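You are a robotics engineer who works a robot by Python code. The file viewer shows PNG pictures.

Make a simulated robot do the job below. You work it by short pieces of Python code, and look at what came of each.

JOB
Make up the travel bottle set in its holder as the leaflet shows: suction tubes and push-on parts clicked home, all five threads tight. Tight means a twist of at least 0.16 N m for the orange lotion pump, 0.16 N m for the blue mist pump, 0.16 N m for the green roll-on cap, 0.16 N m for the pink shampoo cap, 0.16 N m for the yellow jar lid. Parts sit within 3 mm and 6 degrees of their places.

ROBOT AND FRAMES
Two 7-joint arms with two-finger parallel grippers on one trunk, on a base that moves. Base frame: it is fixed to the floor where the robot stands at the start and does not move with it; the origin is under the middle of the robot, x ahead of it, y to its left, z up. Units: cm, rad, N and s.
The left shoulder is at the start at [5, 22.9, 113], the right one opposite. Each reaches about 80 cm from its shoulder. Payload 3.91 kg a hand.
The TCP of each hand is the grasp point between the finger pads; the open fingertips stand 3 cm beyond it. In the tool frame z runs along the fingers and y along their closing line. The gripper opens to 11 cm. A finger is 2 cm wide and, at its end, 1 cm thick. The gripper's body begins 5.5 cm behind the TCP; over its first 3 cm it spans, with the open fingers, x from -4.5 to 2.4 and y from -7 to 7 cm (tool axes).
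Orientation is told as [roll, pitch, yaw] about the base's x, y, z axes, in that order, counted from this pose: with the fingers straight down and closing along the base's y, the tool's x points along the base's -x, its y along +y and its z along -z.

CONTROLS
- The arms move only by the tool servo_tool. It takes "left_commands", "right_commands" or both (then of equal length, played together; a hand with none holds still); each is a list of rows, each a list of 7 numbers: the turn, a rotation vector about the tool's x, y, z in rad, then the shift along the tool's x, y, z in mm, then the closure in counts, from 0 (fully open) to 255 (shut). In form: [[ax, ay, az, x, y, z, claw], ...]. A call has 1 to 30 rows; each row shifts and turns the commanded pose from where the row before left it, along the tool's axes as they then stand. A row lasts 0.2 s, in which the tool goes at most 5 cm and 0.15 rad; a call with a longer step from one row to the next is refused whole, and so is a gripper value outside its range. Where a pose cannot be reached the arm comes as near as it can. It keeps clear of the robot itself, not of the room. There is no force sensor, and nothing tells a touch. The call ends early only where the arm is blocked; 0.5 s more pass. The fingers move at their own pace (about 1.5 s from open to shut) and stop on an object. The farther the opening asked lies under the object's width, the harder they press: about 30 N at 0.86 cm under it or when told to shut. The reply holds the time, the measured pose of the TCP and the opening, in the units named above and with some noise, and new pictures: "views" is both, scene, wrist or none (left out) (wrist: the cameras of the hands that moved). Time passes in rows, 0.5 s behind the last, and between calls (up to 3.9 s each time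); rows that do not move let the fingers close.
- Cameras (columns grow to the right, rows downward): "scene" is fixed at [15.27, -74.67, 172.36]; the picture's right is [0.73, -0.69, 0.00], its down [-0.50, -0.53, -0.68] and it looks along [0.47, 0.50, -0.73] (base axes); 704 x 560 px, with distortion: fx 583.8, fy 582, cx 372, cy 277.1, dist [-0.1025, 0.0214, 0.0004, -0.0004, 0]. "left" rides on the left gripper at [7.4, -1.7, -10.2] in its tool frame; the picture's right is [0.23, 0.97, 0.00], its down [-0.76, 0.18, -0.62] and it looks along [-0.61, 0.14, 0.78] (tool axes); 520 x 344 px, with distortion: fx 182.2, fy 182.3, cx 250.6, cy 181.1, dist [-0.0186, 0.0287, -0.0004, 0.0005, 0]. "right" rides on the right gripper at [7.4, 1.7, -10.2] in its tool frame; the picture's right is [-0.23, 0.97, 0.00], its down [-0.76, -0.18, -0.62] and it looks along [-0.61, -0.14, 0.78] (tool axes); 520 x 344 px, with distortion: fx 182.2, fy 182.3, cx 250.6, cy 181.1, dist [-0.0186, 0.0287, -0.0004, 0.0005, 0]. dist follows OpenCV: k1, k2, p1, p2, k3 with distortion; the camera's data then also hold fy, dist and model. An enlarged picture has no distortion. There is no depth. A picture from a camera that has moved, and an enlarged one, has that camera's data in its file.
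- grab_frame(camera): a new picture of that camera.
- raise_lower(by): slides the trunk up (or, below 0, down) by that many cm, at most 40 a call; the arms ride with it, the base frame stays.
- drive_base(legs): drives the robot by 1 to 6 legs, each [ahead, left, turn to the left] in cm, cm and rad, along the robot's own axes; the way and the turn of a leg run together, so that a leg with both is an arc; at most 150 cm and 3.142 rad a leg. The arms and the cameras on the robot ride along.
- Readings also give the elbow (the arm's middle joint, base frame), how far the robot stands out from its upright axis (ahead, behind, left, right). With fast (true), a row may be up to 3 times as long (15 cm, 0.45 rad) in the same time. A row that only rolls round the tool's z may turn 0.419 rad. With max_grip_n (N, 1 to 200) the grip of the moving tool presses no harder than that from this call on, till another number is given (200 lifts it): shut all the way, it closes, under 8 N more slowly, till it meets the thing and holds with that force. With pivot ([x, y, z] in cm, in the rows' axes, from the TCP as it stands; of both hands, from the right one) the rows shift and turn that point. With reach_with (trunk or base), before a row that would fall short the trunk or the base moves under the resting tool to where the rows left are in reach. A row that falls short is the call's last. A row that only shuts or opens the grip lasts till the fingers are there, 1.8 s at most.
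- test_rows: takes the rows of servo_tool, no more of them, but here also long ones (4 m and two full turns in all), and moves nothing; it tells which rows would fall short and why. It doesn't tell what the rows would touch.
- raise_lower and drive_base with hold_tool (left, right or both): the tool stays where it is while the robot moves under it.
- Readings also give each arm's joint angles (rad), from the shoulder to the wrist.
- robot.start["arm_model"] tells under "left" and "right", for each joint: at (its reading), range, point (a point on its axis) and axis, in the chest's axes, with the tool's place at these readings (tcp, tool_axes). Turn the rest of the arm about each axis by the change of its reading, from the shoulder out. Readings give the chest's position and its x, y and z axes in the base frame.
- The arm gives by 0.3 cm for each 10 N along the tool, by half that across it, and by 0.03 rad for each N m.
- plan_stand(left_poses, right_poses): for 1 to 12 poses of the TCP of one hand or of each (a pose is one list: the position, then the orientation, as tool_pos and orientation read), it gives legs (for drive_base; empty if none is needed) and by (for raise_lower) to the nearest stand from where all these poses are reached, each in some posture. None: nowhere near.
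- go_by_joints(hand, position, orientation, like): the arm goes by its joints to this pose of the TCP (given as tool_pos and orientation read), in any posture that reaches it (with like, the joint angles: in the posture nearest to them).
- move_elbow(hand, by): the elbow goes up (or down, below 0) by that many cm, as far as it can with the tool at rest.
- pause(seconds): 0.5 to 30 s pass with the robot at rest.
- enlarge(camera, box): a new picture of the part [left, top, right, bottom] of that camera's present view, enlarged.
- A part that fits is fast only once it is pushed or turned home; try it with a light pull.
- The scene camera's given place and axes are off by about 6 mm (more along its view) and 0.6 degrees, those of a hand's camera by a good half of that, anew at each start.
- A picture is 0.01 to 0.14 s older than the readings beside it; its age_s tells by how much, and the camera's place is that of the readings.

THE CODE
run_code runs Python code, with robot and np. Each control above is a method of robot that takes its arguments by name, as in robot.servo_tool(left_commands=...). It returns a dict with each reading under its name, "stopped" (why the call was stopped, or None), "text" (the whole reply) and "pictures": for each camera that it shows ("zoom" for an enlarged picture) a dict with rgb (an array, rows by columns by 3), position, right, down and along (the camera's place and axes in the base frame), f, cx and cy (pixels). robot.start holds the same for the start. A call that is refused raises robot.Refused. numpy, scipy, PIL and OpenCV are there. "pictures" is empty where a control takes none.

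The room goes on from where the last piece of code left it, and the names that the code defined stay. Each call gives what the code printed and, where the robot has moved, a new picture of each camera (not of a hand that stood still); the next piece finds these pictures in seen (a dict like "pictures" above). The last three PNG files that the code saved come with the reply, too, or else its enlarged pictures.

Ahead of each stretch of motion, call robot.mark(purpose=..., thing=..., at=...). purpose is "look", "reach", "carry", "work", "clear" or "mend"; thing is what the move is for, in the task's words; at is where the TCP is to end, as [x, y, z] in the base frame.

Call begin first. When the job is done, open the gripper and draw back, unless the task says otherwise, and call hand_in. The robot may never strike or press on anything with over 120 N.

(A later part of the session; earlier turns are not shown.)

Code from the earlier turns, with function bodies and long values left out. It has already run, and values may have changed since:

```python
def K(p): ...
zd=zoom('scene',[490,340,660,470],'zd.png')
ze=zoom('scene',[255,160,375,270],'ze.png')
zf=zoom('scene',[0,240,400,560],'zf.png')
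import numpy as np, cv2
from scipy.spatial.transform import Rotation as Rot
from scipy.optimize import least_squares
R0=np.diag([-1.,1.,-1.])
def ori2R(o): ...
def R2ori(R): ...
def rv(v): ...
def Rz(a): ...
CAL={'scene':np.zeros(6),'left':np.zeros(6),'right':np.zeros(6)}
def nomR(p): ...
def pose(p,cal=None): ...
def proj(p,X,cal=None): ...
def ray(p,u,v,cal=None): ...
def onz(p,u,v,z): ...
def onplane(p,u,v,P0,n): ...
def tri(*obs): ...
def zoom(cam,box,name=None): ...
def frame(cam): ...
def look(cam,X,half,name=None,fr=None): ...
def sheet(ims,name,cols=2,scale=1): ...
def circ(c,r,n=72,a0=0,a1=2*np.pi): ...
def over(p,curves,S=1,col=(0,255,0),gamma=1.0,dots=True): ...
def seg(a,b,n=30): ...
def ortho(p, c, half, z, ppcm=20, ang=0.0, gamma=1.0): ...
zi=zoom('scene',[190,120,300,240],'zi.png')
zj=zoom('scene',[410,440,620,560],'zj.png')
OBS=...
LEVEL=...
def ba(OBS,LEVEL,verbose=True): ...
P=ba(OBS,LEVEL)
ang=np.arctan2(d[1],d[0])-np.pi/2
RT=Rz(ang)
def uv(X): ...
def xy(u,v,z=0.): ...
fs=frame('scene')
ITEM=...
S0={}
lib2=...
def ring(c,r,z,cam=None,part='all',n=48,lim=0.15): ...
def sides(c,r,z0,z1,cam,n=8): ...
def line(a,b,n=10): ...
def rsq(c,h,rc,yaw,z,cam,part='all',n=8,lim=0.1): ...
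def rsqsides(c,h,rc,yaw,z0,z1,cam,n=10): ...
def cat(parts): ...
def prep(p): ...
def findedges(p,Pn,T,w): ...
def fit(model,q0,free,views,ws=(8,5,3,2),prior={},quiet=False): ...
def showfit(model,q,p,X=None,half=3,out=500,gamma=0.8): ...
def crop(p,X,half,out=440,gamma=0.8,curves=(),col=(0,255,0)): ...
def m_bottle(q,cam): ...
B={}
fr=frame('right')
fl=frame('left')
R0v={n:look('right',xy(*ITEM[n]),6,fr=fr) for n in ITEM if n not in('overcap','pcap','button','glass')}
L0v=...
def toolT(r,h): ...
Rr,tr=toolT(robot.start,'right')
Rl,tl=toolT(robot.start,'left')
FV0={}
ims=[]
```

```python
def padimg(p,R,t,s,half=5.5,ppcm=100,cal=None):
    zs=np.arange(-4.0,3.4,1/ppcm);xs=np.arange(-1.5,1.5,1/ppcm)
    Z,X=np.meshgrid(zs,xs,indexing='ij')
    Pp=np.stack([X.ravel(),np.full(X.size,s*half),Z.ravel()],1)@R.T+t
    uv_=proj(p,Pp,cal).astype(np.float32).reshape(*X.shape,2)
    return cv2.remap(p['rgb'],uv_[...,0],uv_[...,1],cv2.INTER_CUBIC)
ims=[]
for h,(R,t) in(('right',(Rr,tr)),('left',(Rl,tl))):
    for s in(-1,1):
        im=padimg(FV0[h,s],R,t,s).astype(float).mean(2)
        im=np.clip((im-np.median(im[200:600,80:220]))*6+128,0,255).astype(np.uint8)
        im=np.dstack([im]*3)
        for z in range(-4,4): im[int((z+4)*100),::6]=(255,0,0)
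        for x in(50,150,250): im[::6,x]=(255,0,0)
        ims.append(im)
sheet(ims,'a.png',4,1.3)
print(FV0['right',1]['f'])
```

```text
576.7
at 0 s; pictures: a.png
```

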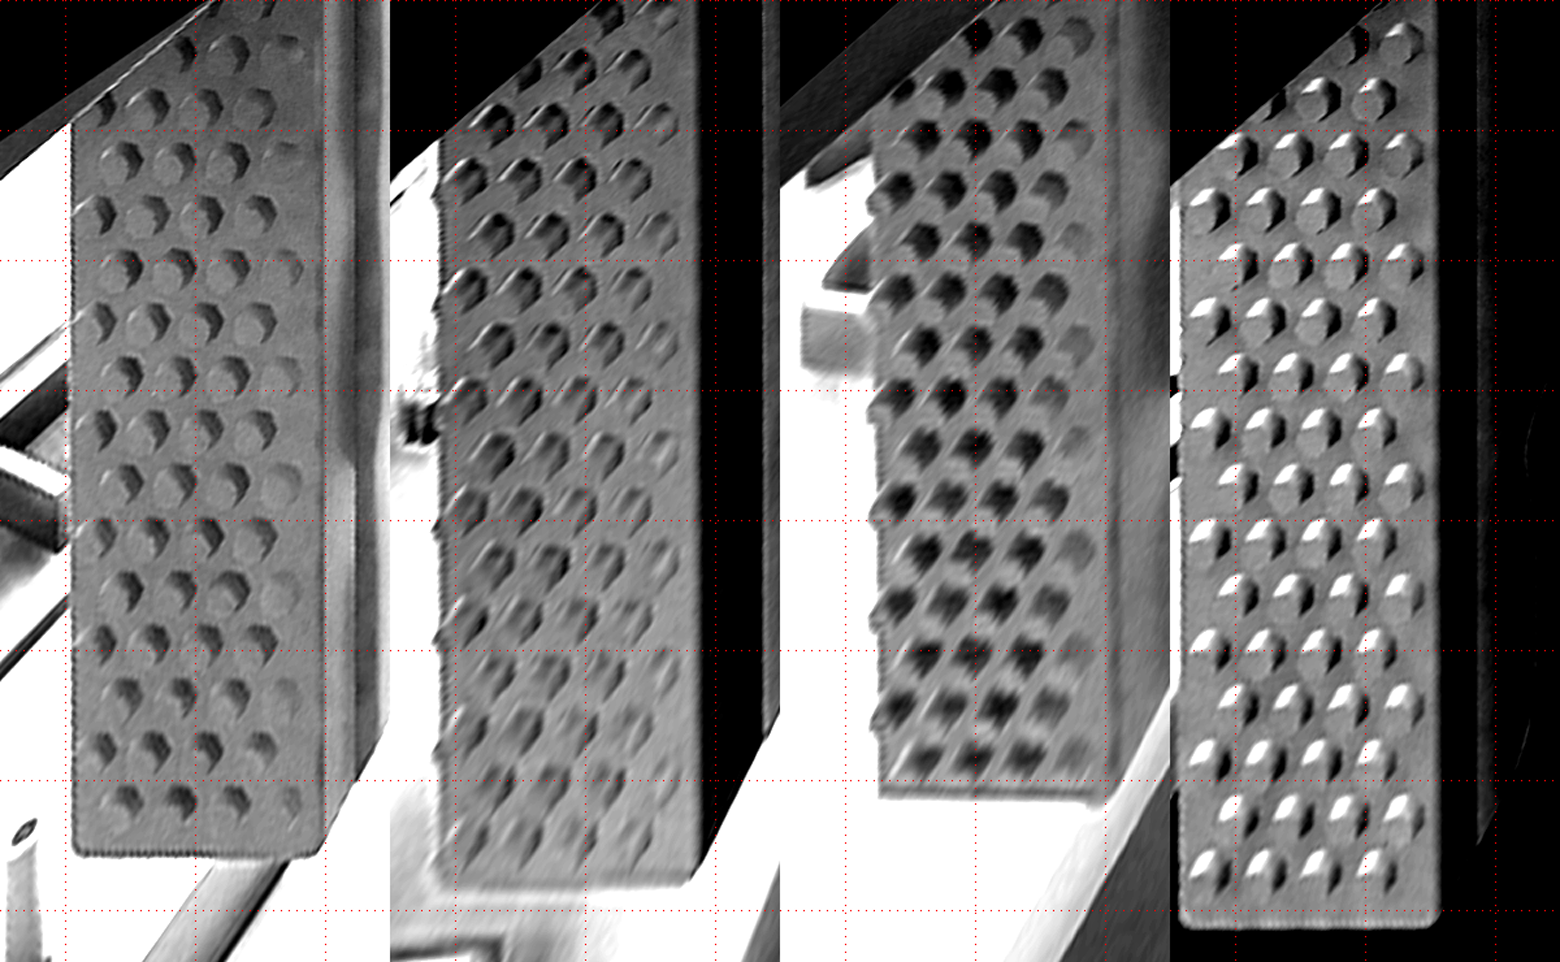

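```python
np.set_printoptions(precision=4,suppress=True,linewidth=170)
def mount(p,R,t): return R.T@nomR(p),R.T@(p['position']-t)
MNT={'right':mount(fr,Rr,tr),'left':mount(fl,Rl,tl)}
print(MNT)
def toolfrom(p):
    Rm,tm=MNT[p['cam']];R=nomR(p)@Rm.T;return R,p['position']-R@tm
def padobs(p,s,half,init,ztop=-2.6):
    R,t=toolfrom(p)
    def m(q,cam):
        W=lambda x,z:t+R@[x,s*half,z]
        return [line(W(q['a0'],ztop),W(q['a1'],q['c0']-.2),30),line(W(q['b0'],ztop),W(q['b1'],q['c1']-.2),30),line(W(q['a1']+.1,q['c0']),W(q['b1']-.1,q['c1']),14)]
    q=fit(m,init,list(init),[p],ws=(3,2,2))
    W=lambda x,z:proj(p,t+R@[x,s*half,z])[0]
    obs=[(p,s,half,*W(q['a0'],ztop),'a'),(p,s,half,*W(q['a1'],q['c0']-.2),'a'),(p,s,half,*W(q['b0'],ztop),'b'),(p,s,half,*W(q['b1'],q['c1']-.2),'b'),(p,s,half,*W(q['a1']+.1,q['c0']),'c'),(p,s,half,*W(q['b1']-.1,q['c1']),'c')]
    return obs,showfit(m,q,p,half=3.2,out=600,gamma=.55)
PAD=[];ims=[]
for (h,s),ini in {('right',-1):(-.96,-.95,.97,.97,2.58,2.6),('right',1):(-1.12,-1.12,.88,.88,2.85,2.8),('left',-1):(-.78,-.75,1.02,1.0,2.15,2.18),('left',1):(-1.42,-1.42,.56,.57,3.14,3.14)}.items():
    o,im=padobs(FV0[h,s],s,5.5,dict(zip(['a0','a1','b0','b1','c0','c1'],ini)));PAD+=o;ims.append(im)
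sheet(ims,'a.png',2)
```

```text
{'right': (array([[-0.2288, -0.7615, -0.6065],
       [ 0.9735, -0.1795, -0.1418],
       [-0.0009, -0.6229,  0.7823]]), array([  7.42  ,   1.7498, -10.2218])), 'left': (array([[ 0.2271, -0.7624, -0.606 ],
       [ 0.9739,  0.1771,  0.1421],
       [-0.001 , -0.6224,  0.7827]]), array([  7.1978,  -1.7972, -10.1316]))}
{'a0': -0.977, 'a1': -0.967, 'b0': 0.99, 'b1': 0.999, 'c0': 2.602, 'c1': 2.616, '_err': 0.044, '_n': 71.0}
{'a0': -1.146, 'a1': -1.137, 'b0': 0.868, 'b1': 0.875, 'c0': 2.859, 'c1': 2.829, '_err': 0.066, '_n': 74.0}
{'a0': -0.806, 'a1': -0.781, 'b0': 1.022, 'b1': 1.023, 'c0': 2.179, 'c1': 2.202, '_err': 0.081, '_n': 72.0}
{'a0': -1.436, 'a1': -1.447, 'b0': 0.568, 'b1': 0.567, 'c0': 3.165, 'c1': 3.155, '_err': 0.113, '_n': 74.0}
at 0 s; pictures: a.png
```

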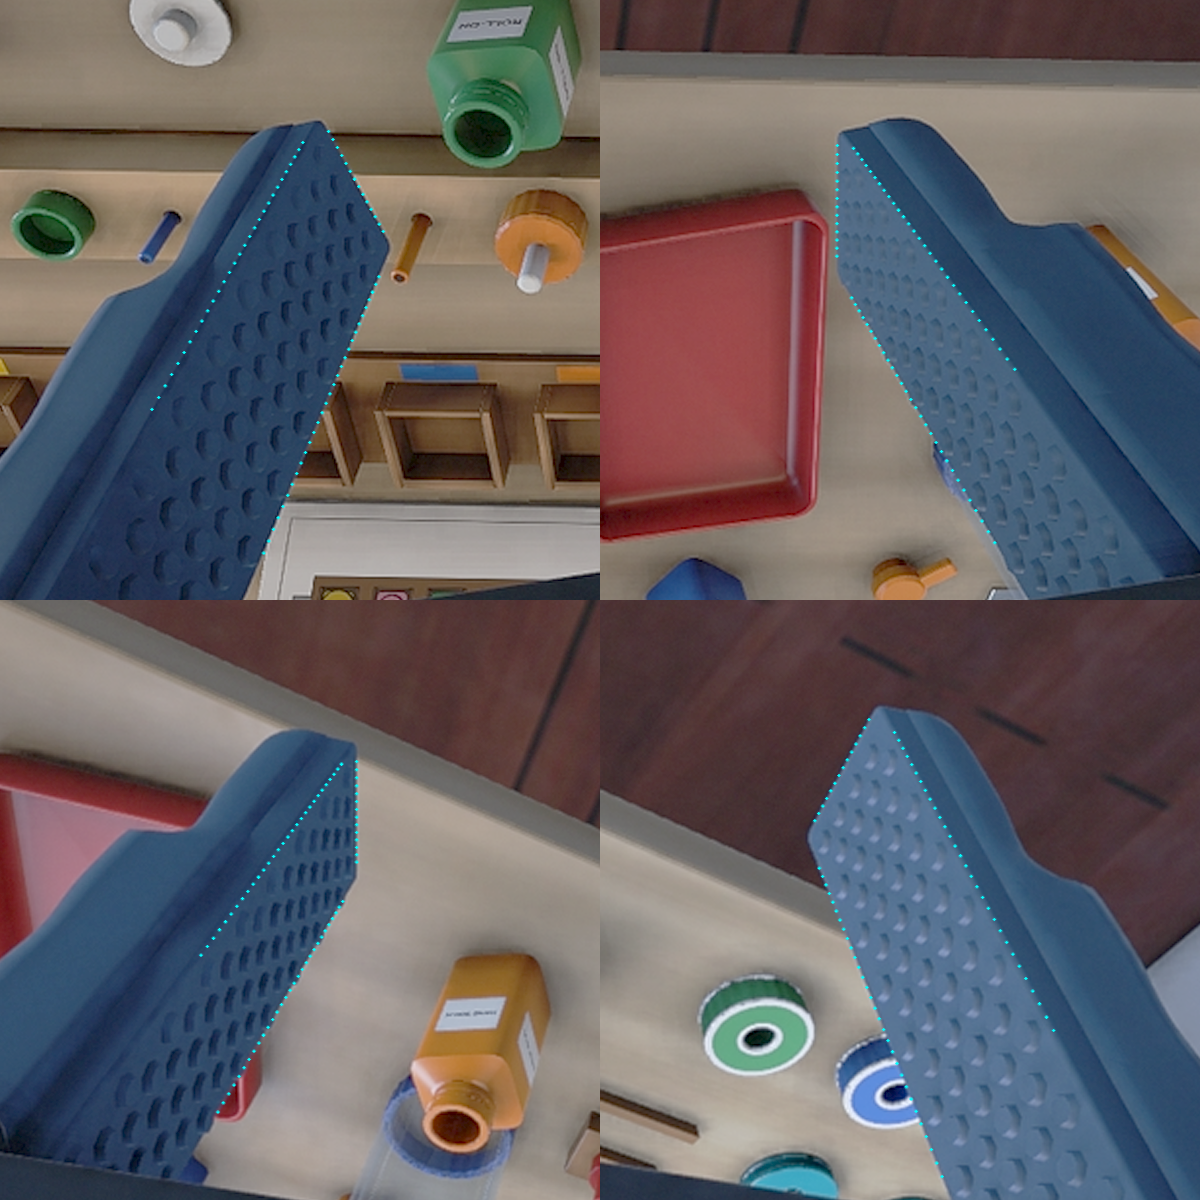

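```python
print(fl['right'],fl['along'],fl['position'])
def mkmnt(s):
    r_=np.array([-.2288*s,.9735,0]);a_=np.array([-.6065,-.1426*s,.7822]);d_=np.cross(a_,r_)
    U,_,Vt=np.linalg.svd(np.stack([r_,d_,a_],1));return U@Vt,np.array([7.4,1.735*s,-10.2])
MNT={'right':mkmnt(1),'left':mkmnt(-1)}
for p in(fr,fl): R,t=toolfrom(p);print(t,R2ori(R))
GP=dict(w=1.0,zt=2.75,dh=0.0)
def ba(OBS,LEVEL,PAD,verbose=1,sig=None):
    names=list(OBS);cams=['scene','left','right']
    x0=np.concatenate([np.concatenate([CAL[c] for c in cams]),[GP['w'],GP['zt'],GP['dh']]]+[tri(*[o[:3] for o in OBS[n]])[0] for n in names])
    pri=np.concatenate([[.5,.5,.8,.008,.008,.008],[.25]*3+[.005]*3,[.25]*3+[.005]*3])
    TF=[toolfrom(o[0]) for o in PAD]
    def f(x):
        cal={c:x[6*i:6*i+6] for i,c in enumerate(cams)};w,zt,dh=x[18:21];P=x[21:].reshape(-1,3);r=[x[:18]/pri,[dh/.04,(w-1)/.05]]
        for n,X in zip(names,P):
            for o in OBS[n]: r.append((proj(o[0],X,cal)[0]-o[1:3])/(o[3] if len(o)>3 else 1.0))
        for a,b in LEVEL: r.append([(P[names.index(a),2]-P[names.index(b),2])/0.02])
        for (p,s,half,u,v,k),(R,t) in zip(PAD,TF):
            c,d=ray(p,u,v,cal);c=R.T@(c-t);d=R.T@d;X=c+d*(s*(half+dh)-c[1])/d[1]
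            r.append([{'a':(X[0]+w)/.02,'b':(X[0]-w)/.02,'c':(X[2]-zt)/.03}[k]])
        return np.concatenate(r)
    s=least_squares(f,x0,loss='soft_l1',x_scale='jac')
    for i,c in enumerate(cams): CAL[c]=s.x[6*i:6*i+6]
    GP.update(zip(GP,s.x[18:21]))
    P=dict(zip(names,s.x[21:].reshape(-1,3)))
    C=np.sqrt(np.diag(np.linalg.inv(s.jac.T@s.jac)))
    print(CAL,GP,'rms',np.sqrt(np.mean(s.fun**2)));print('sd',C[:21]);print('pad',s.fun[-len(PAD):].round(1))
    if verbose:
        for n in names: print(n,P[n].round(2),[ (proj(o[0],P[n])[0]-o[1:3]).round(1).tolist() for o in OBS[n]])
    return P
P=ba(OBS,LEVEL,PAD)
```

```text
[-0.2261  0.9741  0.0003] [ 0.6085  0.1415 -0.7809] [ 30.66  15.33 120.  ]
[ 39.73   -12.3856 110.4501] [-0.0001  0.      0.    ]
[ 38.0853  17.0522 109.8162] [ 0.0008 -0.002  -0.0028]
{'scene': array([ 0.1333,  0.1973, -0.2938, -0.0012, -0.0048,  0.0036]), 'left': array([ 0.0786, -0.0117, -0.2335,  0.0002, -0.0037, -0.0002]), 'right': array([ 0.1294, -0.0508,  0.1168, -0.0022,  0.002 , -0.0001])} {'w': np.float64(0.981602432539998), 'zt': np.float64(2.7101441897928287), 'dh': np.float64(-0.00012984198512260782)} rms 0.44292106646061874
sd [0.3226 0.3103 0.5354 0.0028 0.0028 0.0023 0.0315 0.1312 0.1661 0.002  0.002  0.0011 0.0281 0.1311 0.1653 0.002  0.0018 0.0012 0.0091 0.2171 0.038 ]
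pad [-0.7 -0.2  0.2  0.5 -0.1  0.3 -0.6 -0.5  0.5  0.6  0.4 -0.4  0.5  0.9 -1.4 -2.1 -0.4 -0.   0.6  0.2 -0.  -0.   0.2  0.1]
ostem [ 57.17 -26.23  86.4 ] [[-0.2, 0.4], [0.1, -0.0], [-0.1, 1.6]]
gneck [ 50.76 -25.25  87.08] [[0.0, -0.1], [-0.1, -0.2]]
redsp [ 58.76 -18.53  81.56] [[0.1, -0.0], [0.6, -0.4], [-0.2, -0.1]]
pneck [ 45.05 -45.78  88.63] [[-0.0, 0.0], [0.0, 0.1]]
ball [ 50.94 -50.8   83.48] [[0.0, -0.0], [-0.0, -0.1]]
nozzle [ 51.82 -47.15  84.12] [[-0.1, 0.1], [0.1, 0.4]]
otube [ 56.06 -30.61  86.12] [[0.1, -0.2], [-0.2, -0.8]]
olabel [ 66.69 -27.94  80.6 ] [[-0.1, 0.4], [0.3, 0.1], [0.1, 0.8]]
blabel [ 65.   -34.31  80.59] [[0.0, -0.8], [-0.5, -0.3], [-0.4, -0.5]]
ylabel [ 60.15 -53.6   80.6 ] [[0.2, 0.3], [0.9, -0.6]]
yneck [65.16 29.24 85.15] [[0.2, -0.7], [0.0, -0.6], [-0.3, -0.6]]
ylid [62.88 19.73 82.72] [[-0.0, 0.3], [0.1, 0.1], [0.0, 0.4]]
whsp [ 72.19 -17.05  81.56] [[-0.0, 0.1], [0.1, 0.1]]
gcap [ 51.87 -14.24  83.7 ] [[0.1, -0.5], [-0.2, 1.1], [0.3, -1.8]]
oneck [60.9   9.85 88.95] [[-0.0, 0.0], [0.0, 0.0]]
bnip [70.09 20.27 84.21] [[0.0, 0.1], [0.2, 0.4], [0.1, -0.4]]
rnip [69.01 15.97 84.21] [[-0.1, 0.2], [0.0, 0.6]]
ysp [ 52.36 -65.83  81.56] [[0.2, -0.4], [-0.5, -0.6]]
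sieve1 [ 61.18 -64.83  80.88] [[-0.2, 0.2], [0.1, 0.8]]
sieve2 [ 70.74 -68.28  80.88] [[0.1, -0.1], [-0.0, -0.4]]
teal1 [75.86 44.88 81.  ] [[-0.3, -0.5], [-0.6, -0.2]]
brass1 [77.9  30.71 81.29] [[0.3, 0.7], [1.1, 0.4]]
brass2 [83.92 43.87 81.29] [[-0.3, -0.2], [-0.4, 0.0]]
redring [86.64 34.87 83.53] [[0.1, 0.2], [0.2, 0.1]]
gsp [65.93 38.98 81.56] [[-0.3, 0.0], [0.6, -0.1]]
oring [ 44.6  -58.98  80.16] [[-0.2, 0.2], [0.1, 0.5]]
btube [ 53.88 -39.28  85.2 ] [[-0.0, 0.0], [0.0, 0.0]]
at 0 s; pictures: none, as the robot has not moved
```

```python
AM=robot.start['arm_model']
def fk(h,q,full=False):
    m=AM[h];R=np.eye(3);t=np.zeros(3);pts=[];axs=[]
    for i in range(7):
        a=np.array(m['axis'][i]);a=a/np.linalg.norm(a);p=np.array(m['point'][i])
        pts.append(R@p+t);axs.append(R@a)
        Ri=rv(a*(q[i]-m['at'][i]));t=R@(p-Ri@p)+t;R=R@Ri
    Rt=R@np.array(m['tool_axes']).T;tt=R@np.array(m['tcp'])+t
    return (Rt,tt,np.array(pts),np.array(axs)) if full else (Rt,tt)
def ik(h,R,t,q0,it=60):
    q=np.array(q0,float);rg=np.array(AM[h]['range'])
    for _ in range(it):
        Rt,tt,pts,axs=fk(h,q,True)
        e=np.concatenate([(t-tt)/30,Rot.from_matrix(R@Rt.T).as_rotvec()])
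        if np.linalg.norm(e)<1e-4:break
        J=np.concatenate([np.cross(axs,tt-pts).T/30,axs.T])
        dq=J.T@np.linalg.solve(J@J.T+1e-3*np.eye(6),e)
        q=np.clip(q+dq*min(1,.2/np.abs(dq).max()),rg[:,0],rg[:,1])
    return q,np.linalg.norm(e),pts[3]
np.set_printoptions(precision=2,suppress=True,linewidth=170)
def trial(ub,vb,zc=113):
    print('stand',ub,vb,zc)
    ch=np.array([ub,vb,zc])
    for h,n,u,v,z,yaw in [('left','yjar',55.9,44.2,85,.76),('left','yjar',55.9,44.2,85,.76-1.57),('left','obot',56.6,24.4,88,.55),('left','obot',56.6,24.4,88,.55-1.57),('left','bbot',74.4,13,87,-.55),('left','bbot',74.4,13,87,1.02),('left','button',68.2,43,83,0),('left','head',72.9,21.8,83,0),
        ('left','pk0',75.2,-10.7,96,0),('left','pk0',75.2,-10.7,96,1.57),('left','pk4',75.2,-37,86,0),('left','pk4',75.2,-37,92,1.57),
        ('right','gbot',55.4,-12,87,0),('right','pbot',55,-33,88,0),('right','gcap',53.8,-1,84,0),('right','pk0',75.2,-10.7,102,0),('right','pk2',75.2,-24,90,0),('right','pk4',75.2,-37,87,0),('right','ocap',83.8,-31,84,0),('right','pcap',93.6,-50,84,0),('right','pcap',93.6,-50,84,-1.57)]:
        q=AM[h]['at'];R1,t1=fk(h,q)
        for s in np.linspace(.1,1,10):
            q,e,el=ik(h,Rz(yaw*s)@R0,t1+s*(np.array([u,v,z])-ch-t1),q)
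        print(h,n,round(yaw,2),q,round(e,3),el+ch)
trial(30,-22)
```

```text
stand 30 -22 113
left yjar 0.76 [ 1.47  1.79 -1.79  1.42 -1.5   1.26 -2.77] 0.0 [ 30.16  31.58 113.05]
left yjar -0.81 [ 1.55  1.8  -1.85  1.42 -1.52  1.28 -3.  ] 1.331 [ 29.96  31.55 112.55]
left obot 0.55 [ 1.44  1.86 -1.68  2.15 -1.67  1.35 -2.29] 0.0 [ 28.08  31.18 113.66]
left obot -1.02 [ 1.13  1.86 -1.43  2.15 -1.63  1.26 -3.  ] 0.849 [ 28.8   31.17 116.21]
left bbot -0.55 [ 1.45  1.16 -1.64  1.77 -1.65  1.4  -3.  ] 0.072 [ 49.15  28.49 111.12]
left bbot 1.02 [ 1.44  1.16 -1.62  1.77 -1.66  1.41 -1.5 ] 0.0 [ 49.12  28.49 110.97]
left button 0 [ 1.21  1.4  -1.52  1.06 -1.47  1.28 -3.  ] 0.495 [ 41.92  31.08 110.51]
left head 0 [ 1.33  1.29 -1.62  1.63 -1.66  1.29 -2.78] 0.0 [ 45.25  30.11 110.36]
left pk0 0 [ 1.6   0.58 -1.54  1.76 -1.54  1.61 -1.96] 0.0 [ 61.99  16.27 113.73]
left pk0 1.57 [ 1.67  0.58 -1.63  1.76 -1.49  1.55 -0.39] 0.0 [ 61.89  16.26 115.49]
left pk4 0 [ 1.44 -0.27 -1.68  0.97 -1.63  1.44 -1.89] 0.0 [ 64.04  -9.38 109.02]
left pk4 1.57 [ 1.6  -0.26 -1.69  1.01 -1.47  1.48 -0.3 ] 0.0 [ 64.42  -9.06 113.67]
right gbot 0 [ 1.38 -0.08 -1.67  1.87 -1.77  1.55 -1.18] 0.0 [ 65.16 -40.43 107.04]
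right pbot 0 [ 1.3   0.68 -1.59  2.46 -1.85  1.62 -1.36] 0.0 [ 59.48 -62.73 106.09]
right gcap 0 [ 1.26 -0.4  -1.69  1.43 -1.85  1.54 -1.27] 0.056 [ 61.38 -30.97 104.34]
right pk0 0 [ 1.66 -0.14 -1.42  1.15 -1.54  1.73 -1.84] 0.0 [ 65.27 -38.67 116.15]
right pk2 0 [ 1.42  0.3  -1.5   1.59 -1.72  1.6  -1.86] 0.0 [ 64.85 -52.24 108.54]
right pk4 0 [ 1.33  0.68 -1.48  1.78 -1.77  1.55 -2.05] 0.0 [ 59.71 -62.76 107.08]
right ocap 0 [ 1.33  0.34 -1.51  1.26 -1.78  1.48 -2.23] 0.0 [ 64.04 -53.47 106.06]
right pcap 0 [ 1.36  0.36 -1.43  0.57 -1.73  1.44 -2.94] 0.0 [ 64.09 -54.08 107.15]
right pcap -1.57 [ 1.37  0.36 -1.44  0.57 -1.72  1.44 -1.37] 0.0 [ 64.1  -54.09 107.21]
at 0 s; pictures: none, as the robot has not moved
```

```python
for nm,(a,b) in {'waist':(72,440),'thigh top':(130,460),'thigh mid':(240,462),'chest':(105,135),'strut':(190,420)}.items():
    print(nm,[onz(zf,a,b,z).round(1).tolist() for z in(40,60,80,100,115)])
TZ=79.9
def m_glass(q,cam):
    c=(q['x'],q['y'])
    return [ring(c,q['rb'],TZ+.02,cam,'near'),ring(c,q['rb'],TZ+q['hb'],cam,'far'),ring(c,q['rk'],TZ+q['H']-.1,cam,'far'),sides(c,q['rk'],TZ+q['H']-1,TZ+q['H']-.3,cam),ring(c,q['rk'],TZ+q['hk'],cam,'near')]
c=xy(64.8,25)
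q=dict(x=c[0],y=c[1],rb=2.9,hb=1.2,rk=1.5,H=13.,hk=11.8)
print(onplane(ze,227,205,c,pose(ze)[1]*[1,1,0]-c))
q['H']=onplane(ze,227,205,c,pose(ze)[1]*[1,1,0]-c)[2]-TZ;q['hk']=q['H']-1.3
G=fit(m_glass,q,list(q),[S0['glass']],ws=(12,8,5,3));print(uv([G['x'],G['y'],0]))
ims=[showfit(m_glass,G,S0['glass'],half=8)]
def bviews(n): return [S0[n]]+([R0v[n]] if n in('gbottle','pbottle','yjar') else [])+([L0v[n]] if n in('obottle','yjar') else [])
B['gbottle'].update(H=6.9,hb=4.95,yaw=-.16);B['yjar'].update(ro=1.8,ri=1.45,hb=3.1,H=5.15)
for n in B:
    q={k:v for k,v in B[n].items() if k[0]!='_'};q.update(h=1.9,rc=.76,z0=TZ)
    V=bviews(n)
    B[n]=fit(m_bottle,q,['x','y','yaw','hb','H','ri','ro']+(['z0'] if len(V)>1 else []),V,ws=(8,6,4,3))
    print(n,uv([B[n]['x'],B[n]['y'],0]))
    ims.append(showfit(m_bottle,B[n],V[-1],half=6))
sheet(ims,'a.png',3)
```

```text
waist [[-7.7, 19.6, 40.0], [-4.3, 5.3, 60.0], [-0.8, -9.0, 80.0], [2.6, -23.3, 100.0], [5.2, -34.0, 115.0]]
thigh top [[-3.0, 11.3, 40.0], [-0.3, -1.7, 60.0], [2.5, -14.7, 80.0], [5.2, -27.8, 100.0], [7.3, -37.6, 115.0]]
thigh mid [[7.8, 0.7, 40.0], [8.9, -10.7, 60.0], [10.0, -22.1, 80.0], [11.1, -33.6, 100.0], [11.9, -42.2, 115.0]]
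chest [[17.4, 70.4, 40.0], [17.0, 48.4, 60.0], [16.7, 26.5, 80.0], [16.4, 4.5, 100.0], [16.1, -12.0, 115.0]]
strut [[5.4, 11.0, 40.0], [6.9, -2.0, 60.0], [8.4, -15.0, 80.0], [9.8, -28.0, 100.0], [10.9, -37.7, 115.0]]
[68.91  8.24 92.77]
{'x': 68.848, 'y': 8.294, 'rb': 2.967, 'hb': 1.327, 'rk': 1.475, 'H': 12.989, 'hk': 11.605, '_err': 0.259, '_n': 104.0}
[64.66 25.06  0.  ]
{'x': 60.89, 'y': 9.839, 'z0': 80.101, 'H': 8.911, 'yaw': 0.292, 'hb': 6.949, 'ri': 0.884, 'ro': 1.243, '_err': 0.545, '_n': 306.0}
obottle [56.57 24.59  0.  ]
{'x': 50.784, 'y': -25.211, 'z0': 80.057, 'H': 6.901, 'yaw': -0.148, 'hb': 4.96, 'ri': 0.892, 'ro': 1.247, '_err': 0.605, '_n': 304.0}
gbottle [ 55.44 -11.87   0.  ]
{'x': 45.031, 'y': -45.788, 'z0': 80.059, 'H': 8.519, 'yaw': -0.292, 'hb': 6.56, 'ri': 0.905, 'ro': 1.226, '_err': 0.671, '_n': 302.0}
pbottle [ 54.95 -33.23   0.  ]
{'x': 65.173, 'y': 29.1, 'z0': 80.225, 'H': 5.072, 'yaw': 0.477, 'hb': 2.99, 'ri': 1.397, 'ro': 1.744, '_err': 0.784, '_n': 436.0}
yjar [55.96 44.31  0.  ]
{'x': 75.484, 'y': -5.751, 'H': 8.105, 'yaw': -0.801, 'hb': 6.156, 'ri': 0.891, 'ro': 1.251, '_err': 0.287, '_n': 146.0}
bbottle [74.56 13.09  0.  ]
at 0 s; pictures: a.png
```

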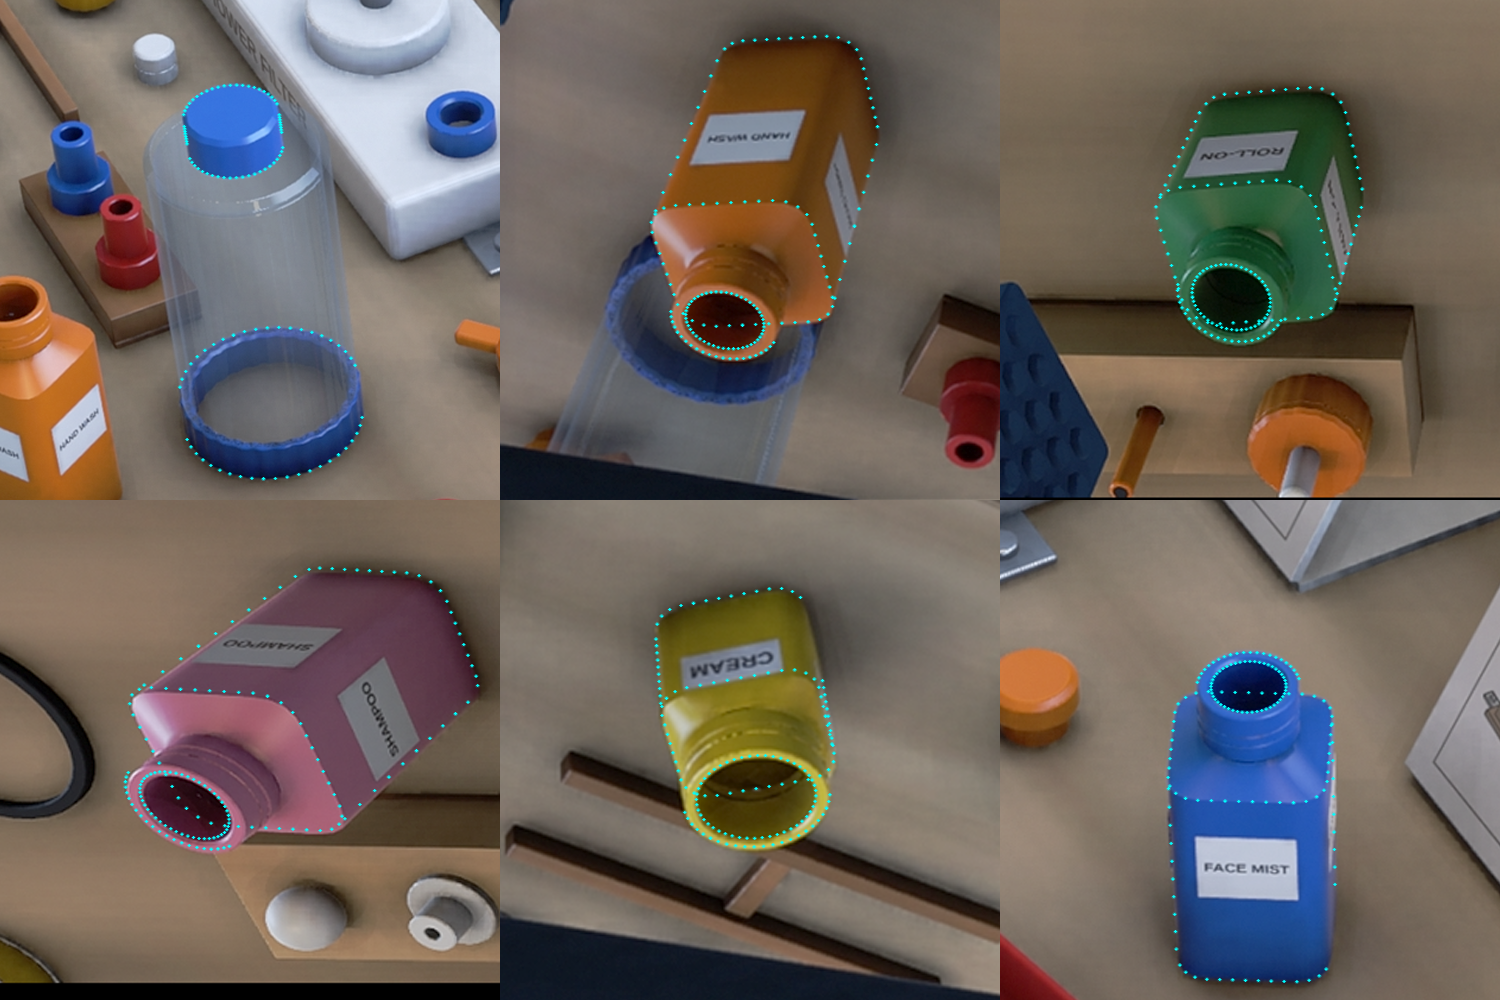

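```python
TZ=80.05
lib3=r'''
LOG=[]
CMD={};GRIP={'left':0,'right':0};LAST={}
def cnt(o): return float(np.clip(round(255*(1-o/11.0)),0,255))
def YR(yaw): return Rz(ang+yaw)@R0
def yawof(R): return np.arctan2(-R[1,0],-R[0,0])-ang
def state(h):
    f_=frame(h);R,t=toolfrom(f_);return R,t,f_
def report(r,hs=('left','right')):
    LAST['r']=r
    print('t',r.get('time'),'stopped',r['stopped'],'chest',r['chest position'])
    for h in hs:
        R,t,f_=state(h);Rr_,tr_=toolT(r,h);LOG.append((h,r['time'],R,t,Rr_,tr_,CMD.get(h),r))
        s=f"{h}: uvz {uv(t).round(2)} yaw {yawof(R):.4f} tilt {(RT.T@R[:,2])[:2].round(4).tolist()} open {r[h+'_opening']} read-cam {(RT.T@(tr_-t)).round(2)}"
        if h in CMD: s+=f" cam-cmd {(RT.T@(t-CMD[h][1])).round(2)} rot {(RT.T@Rot.from_matrix(R@CMD[h][0].T).as_rotvec()).round(4).tolist()}"
        print(s);print('   q',r[h+'_joint angles'],'elbow',uv(r[h+'_elbow']).round(0))
def sync(h):
    R,t,_=state(h);CMD[h]=(R,t)
def mkpath(h,wps,v=3.6,w=0.13,rad=3.0,ease=2.0,nmin=1,start=None):
    # wps: (position in base frame, yaw in table frame (unwrapped) or None); rounded corners, eased ends
    R_,t_=start or CMD[h];y0=YAW[h] if start is None else yawof(R_)
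    y0=y0+((yawof(R_)-y0+np.pi)%(2*np.pi)-np.pi)
    Q=[np.r_[t_,y0]]
    for p,y in wps: Q.append(np.r_[p,Q[-1][3] if y is None else y])
    Q=np.array(Q);D=[Q[0]]
    for i in range(1,len(Q)-1):
        a,b,c=Q[i-1:i+2];la=np.linalg.norm((b-a)[:3]);lc=np.linalg.norm((c-b)[:3])
        r_=rad[i-1] if np.ndim(rad) else rad
        A=b+(a-b)*min(.5,r_/max(la,1e-6));C=b+(c-b)*min(.5,r_/max(lc,1e-6))
        for s in np.linspace(0,1,15): D.append((1-s)**2*A+2*s*(1-s)*b+s*s*C)
    D.append(Q[-1]);D=np.array(D);d=np.diff(D,axis=0)
    S=np.r_[0,np.cumsum(np.maximum(np.linalg.norm(d[:,:3],axis=1)/v,np.abs(d[:,3])/w)+1e-9)];L=S[-1]
    n=max(int(np.ceil(L+ease)),nmin);T=np.linspace(0,n,20*n+1);e=min(ease,n/2)
    vel=np.minimum(1,np.minimum(T,n-T)/e) if e>0 else np.ones_like(T)
    s=np.r_[0,np.cumsum((vel[1:]+vel[:-1])/2)];s=s/s[-1]*L
    out=np.stack([np.interp(s[20::20],S,D[:,k]) for k in range(4)],1)
    tilt0=Rot.from_matrix(R_@YR(y0).T).as_rotvec()
    return [(rv(tilt0*(TILTK-(TILTK-1)*0 if KEEPTILT[h] else 1-(k+1)/len(out)))@YR(o[3]),o[:3],o[3]) for k,o in enumerate(out)]
YAW={'left':0.,'right':0.};KEEPTILT={'left':False,'right':False};TILTK=1.0
def torows(h,poses,grip):
    R,t=CMD[h];rows=[]
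    for k,(R2,t2,_) in enumerate(poses):
        g=grip[k] if np.ndim(grip) else grip
        rows.append([*map(float,Rot.from_matrix(R.T@R2).as_rotvec()),*map(float,10*R.T@(t2-t)),float(g)]);R,t=R2,t2
    return rows
def hold(h,n=1): return [(CMD[h][0],CMD[h][1],YAW[h])]*n
def play(plans,test=False,**kw):
    # plans: {hand:(poses,grip)}
    n=max(len(p[0]) for p in plans.values());full={}
    for h,(ps,g) in plans.items():
        g=GRIP[h] if g is None else g
        g=list(g) if np.ndim(g) else [g]*len(ps)
        full[h]=(ps+[ps[-1]]*(n-len(ps)),g+[g[-1]]*(n-len(g)))
    if test:
        print(n,'rows:',robot.test_rows(**{h+'_commands':torows(h,ps[:30],g[:30]) for h,(ps,g) in full.items()})['text']);return
    for k in range(0,n,30):
        r=robot.servo_tool(**{h+'_commands':torows(h,ps[k:k+30],g[k:k+30]) for h,(ps,g) in full.items()},**kw)
        for h,(ps,g) in full.items():
            j=min(k+30,n)-1;CMD[h]=ps[j][:2];YAW[h]=ps[j][2];GRIP[h]=g[j]
        if r['stopped']: print('STOPPED',r['text']);break
    report(r,list(plans));return r
def go(h,wps,grip=None,test=False,kw={},**k): return play({h:(mkpath(h,wps,**k),grip)},test=test,**kw)
def setgrip(h,g,**kw): return play({h:(hold(h),g)},**kw)
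def mark(purpose,thing,at): robot.mark(purpose=purpose,thing=thing,at=[round(float(a),1) for a in at])
'''
open('lib3.py','w').write(lib3);exec(lib3)
tgt=xy(30.5,-22)[:2];th=ang
V=np.array([[np.sin(th)/th,-(1-np.cos(th))/th],[(1-np.cos(th))/th,np.sin(th)/th]])
leg=np.linalg.solve(V,tgt);print(leg)
mark('reach','green roll-on bottle',[B['gbottle']['x'],B['gbottle']['y'],86])
r=robot.drive_base(legs=[[float(leg[0]),float(leg[1]),float(th)]])
print(r['text']);report(r);print(uv(r['chest position']))
```

```text
[ 27.59 -25.7 ]
time: 3.0
left_tool_pos: [64.97, -21.56, 109.82]
left_orientation: [-0.001, -0.001, -0.252]
left_opening: 11.0
left_joint angles: [1.841, 0.791, -1.358, 1.97, -1.227, 1.861, -1.89]
left_elbow: [61.41, 7.03, 119.64]
right_tool_pos: [59.53, -50.55, 110.43]
right_orientation: [0.0, 0.0, -0.253]
right_opening: 11.01
right_joint angles: [1.735, 0.6, -1.227, 1.852, -1.304, 1.944, -1.815]
right_elbow: [44.73, -74.27, 117.95]
trunk travel left (down, up): [-35.0, 15.3]
robot x, y, heading: [24.08, -28.57, -0.248]
stands out: [44.2, 29.5, 50.0, 45.4]
chest position: [24.01, -28.66, 112.94]
chest axes: [[0.9685, -0.2488, 0.0004], [0.2488, 0.9685, -0.0003], [-0.0003, 0.0004, 1.0]]
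t 3.0 stopped None chest [24.01, -28.66, 112.94]
left: uvz [ 68.43  -4.83 109.91] yaw -0.0012 tilt [0.0015, 0.0002] open 11.0 read-cam [-0.15  0.   -0.09]
   q [1.841, 0.791, -1.358, 1.97, -1.227, 1.861, -1.89] elbow [ 58.  22. 120.]
right: uvz [ 70.15 -34.31 110.44] yaw -0.0027 tilt [-0.0004, 0.0022] open 11.01 read-cam [ 0.03  0.04 -0.01]
   q [1.735, 0.6, -1.227, 1.852, -1.304, 1.944, -1.815] elbow [ 62. -61. 118.]
[ 30.35 -21.83 112.94]
at 3 s; pictures: scene, right, left
```

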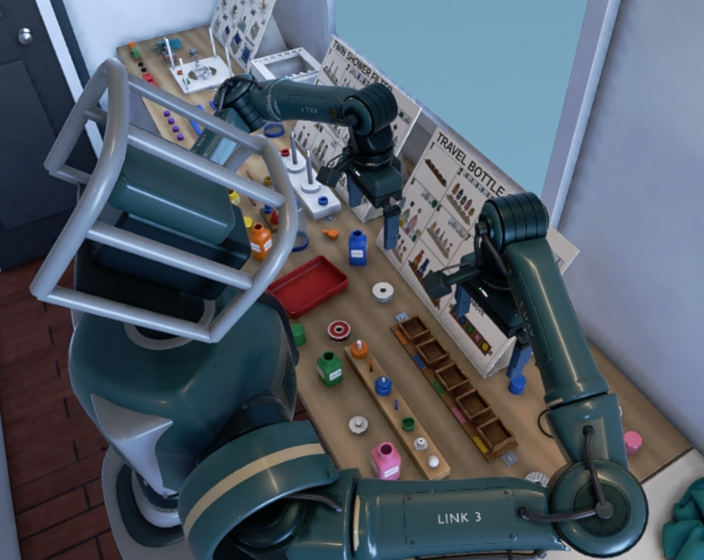

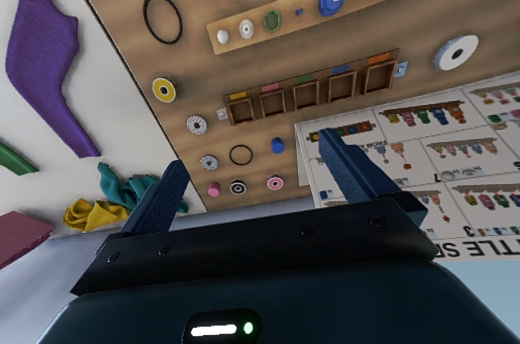

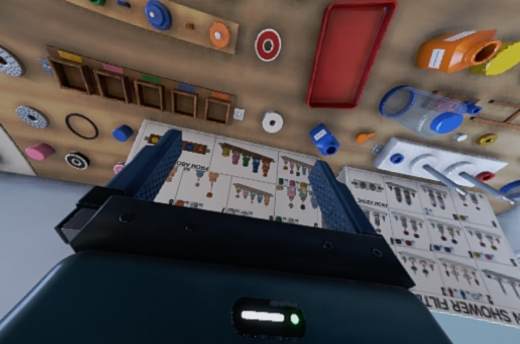

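```python
def m_disc(q,cam): return [ring((q['x'],q['y']),q[k]*q.get('s',1),q['z'],n=40) for k in('r1','r2') if k in q]
def m_rect(q,cam):
    R=Rz(q['yaw']);c=np.array([q['x'],q['y'],q['z']]);a,b=q['a']*q.get('s',1),q['b']*q.get('s',1)
    C=[c+R@[sx*a,sy*b,0] for sx,sy in((1,1),(-1,1),(-1,-1),(1,-1))]
    return [line(C[0],C[1],5),line(C[1],C[2],14),line(C[2],C[3],5),line(C[3],C[0],14)]
FEAT={}
def addf(n,model,X,**k): FEAT[n]=dict(model=model,q=dict(x=X[0],y=X[1],z=X[2],s=1.,**k))
for n in('redsp','ysp','gsp'): addf(n,m_disc,P[n],r1=.85,r2=1.95)
addf('psp',m_disc,onz(zd,330,121,81.6),r1=.85,r2=1.95);addf('ksp',m_disc,onz(zd,484,298,81.6),r1=.85,r2=1.95)
addf('whsp',m_disc,P['whsp'],r1=.62)
for n in('sieve1','sieve2'): addf(n,m_disc,P[n],r1=.65)
for i in range(5): addf('lab%d'%i,m_rect,P['olabel']+(P['ylabel']-P['olabel'])*i/4,a=.5,b=1.65,yaw=ang)
addf('otube',m_disc,P['otube'],r1=.19);addf('btube',m_disc,P['btube'],r1=.15);addf('nozzle',m_disc,P['nozzle'],r1=.2)
addf('oring',m_disc,P['oring'],r1=2.62,r2=3.05);addf('oring2',m_disc,onz(zd,262,349,80.2),r1=2.62,r2=3.05)
for n in('brass1','brass2'): addf(n,m_disc,P[n],r1=.4)
addf('teal1',m_disc,P['teal1'],r1=.6);addf('bnip',m_disc,P['bnip'],r1=.4);addf('rnip',m_disc,P['rnip'],r1=.4)
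def FX(n): q=FEAT[n]['q'];return np.array([q['x'],q['y'],q['z']])
fs=frame('scene');ims=[];SF={}
for n,F in FEAT.items():
    # stored start pictures where the arms now hide the mark
    p={'gsp':None,'bnip':S0['ylid'],'rnip':S0['ylid'],'brass1':S0['button'],'brass2':zi,'teal1':zi,'ysp':zj,'sieve1':zj,'sieve2':zd,'psp':zd,'ksp':zd,'oring':zj,'oring2':zd}.get(n,0)
    if p is None: continue
    if p==0: p=look('scene',FX(n),4,fr=fs)
    SF[n]=p
    print(n,end=' ')
    q=fit(F['model'],F['q'],['x','y']+[k for k in('r1','r2','a','b','yaw') if k in F['q']],[p],ws=(5,3,2) if n not in('otube','btube') else (2.5,2))
    F['q']={k:v for k,v in q.items() if k[0]!='_'}
    ims.append(showfit(F['model'],q,p,half=3.3 if 'oring' in n else 2.4,out=260))
sheet(ims,'a.png',6)
```

```text
redsp {'x': 58.74, 'y': -18.535, 'r1': 0.908, 'r2': 1.937, '_err': 0.049, '_n': 80.0}
ysp {'x': 52.418, 'y': -65.821, 'r1': 0.907, 'r2': 1.94, '_err': 0.039, '_n': 80.0}
psp {'x': 84.54, 'y': -55.654, 'r1': 0.903, 'r2': 1.946, '_err': 0.044, '_n': 80.0}
ksp {'x': 81.368, 'y': -65.748, 'r1': 0.913, 'r2': 1.939, '_err': 0.051, '_n': 80.0}
whsp {'x': 72.173, 'y': -17.087, 'r1': 0.65, '_err': 0.076, '_n': 40.0}
sieve1 {'x': 61.118, 'y': -64.859, 'r1': 0.667, '_err': 0.164, '_n': 40.0}
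sieve2 {'x': 70.728, 'y': -68.275, 'r1': 0.658, '_err': 0.191, '_n': 40.0}
lab0 {'x': 66.664, 'y': -27.902, 'a': 0.452, 'b': 1.612, 'yaw': -0.249, '_err': 0.068, '_n': 38.0}
lab1 {'x': 65.027, 'y': -34.313, 'a': 0.462, 'b': 1.625, 'yaw': -0.25, '_err': 0.035, '_n': 38.0}
lab2 {'x': 63.391, 'y': -40.727, 'a': 0.456, 'b': 1.615, 'yaw': -0.249, '_err': 0.042, '_n': 38.0}
lab3 {'x': 61.76, 'y': -47.153, 'a': 0.454, 'b': 1.615, 'yaw': -0.25, '_err': 0.041, '_n': 38.0}
lab4 {'x': 60.134, 'y': -53.565, 'a': 0.456, 'b': 1.612, 'yaw': -0.248, '_err': 0.042, '_n': 38.0}
otube {'x': 56.046, 'y': -30.609, 'r1': 0.173, '_err': 0.029, '_n': 40.0}
btube {'x': 53.895, 'y': -39.26, 'r1': 0.167, '_err': 0.295, '_n': 40.0}
nozzle {'x': 51.836, 'y': -47.126, 'r1': 0.195, '_err': 0.112, '_n': 40.0}
oring {'x': 44.638, 'y': -58.899, 'r1': 2.564, 'r2': 3.025, '_err': 0.31, '_n': 80.0}
oring2 {'x': 72.916, 'y': -60.086, 'r1': 2.543, 'r2': 3.053, '_err': 0.486, '_n': 80.0}
brass1 {'x': 77.878, 'y': 30.787, 'r1': 0.409, '_err': 0.223, '_n': 40.0}
brass2 {'x': 83.927, 'y': 43.996, 'r1': 0.397, '_err': 0.221, '_n': 40.0}
teal1 {'x': 75.816, 'y': 44.824, 'r1': 0.633, '_err': 0.138, '_n': 40.0}
bnip {'x': 70.042, 'y': 20.229, 'r1': 0.378, '_err': 0.192, '_n': 40.0}
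rnip {'x': 68.955, 'y': 15.975, 'r1': 0.373, '_err': 0.101, '_n': 40.0}
at 3 s; pictures: a.png
```

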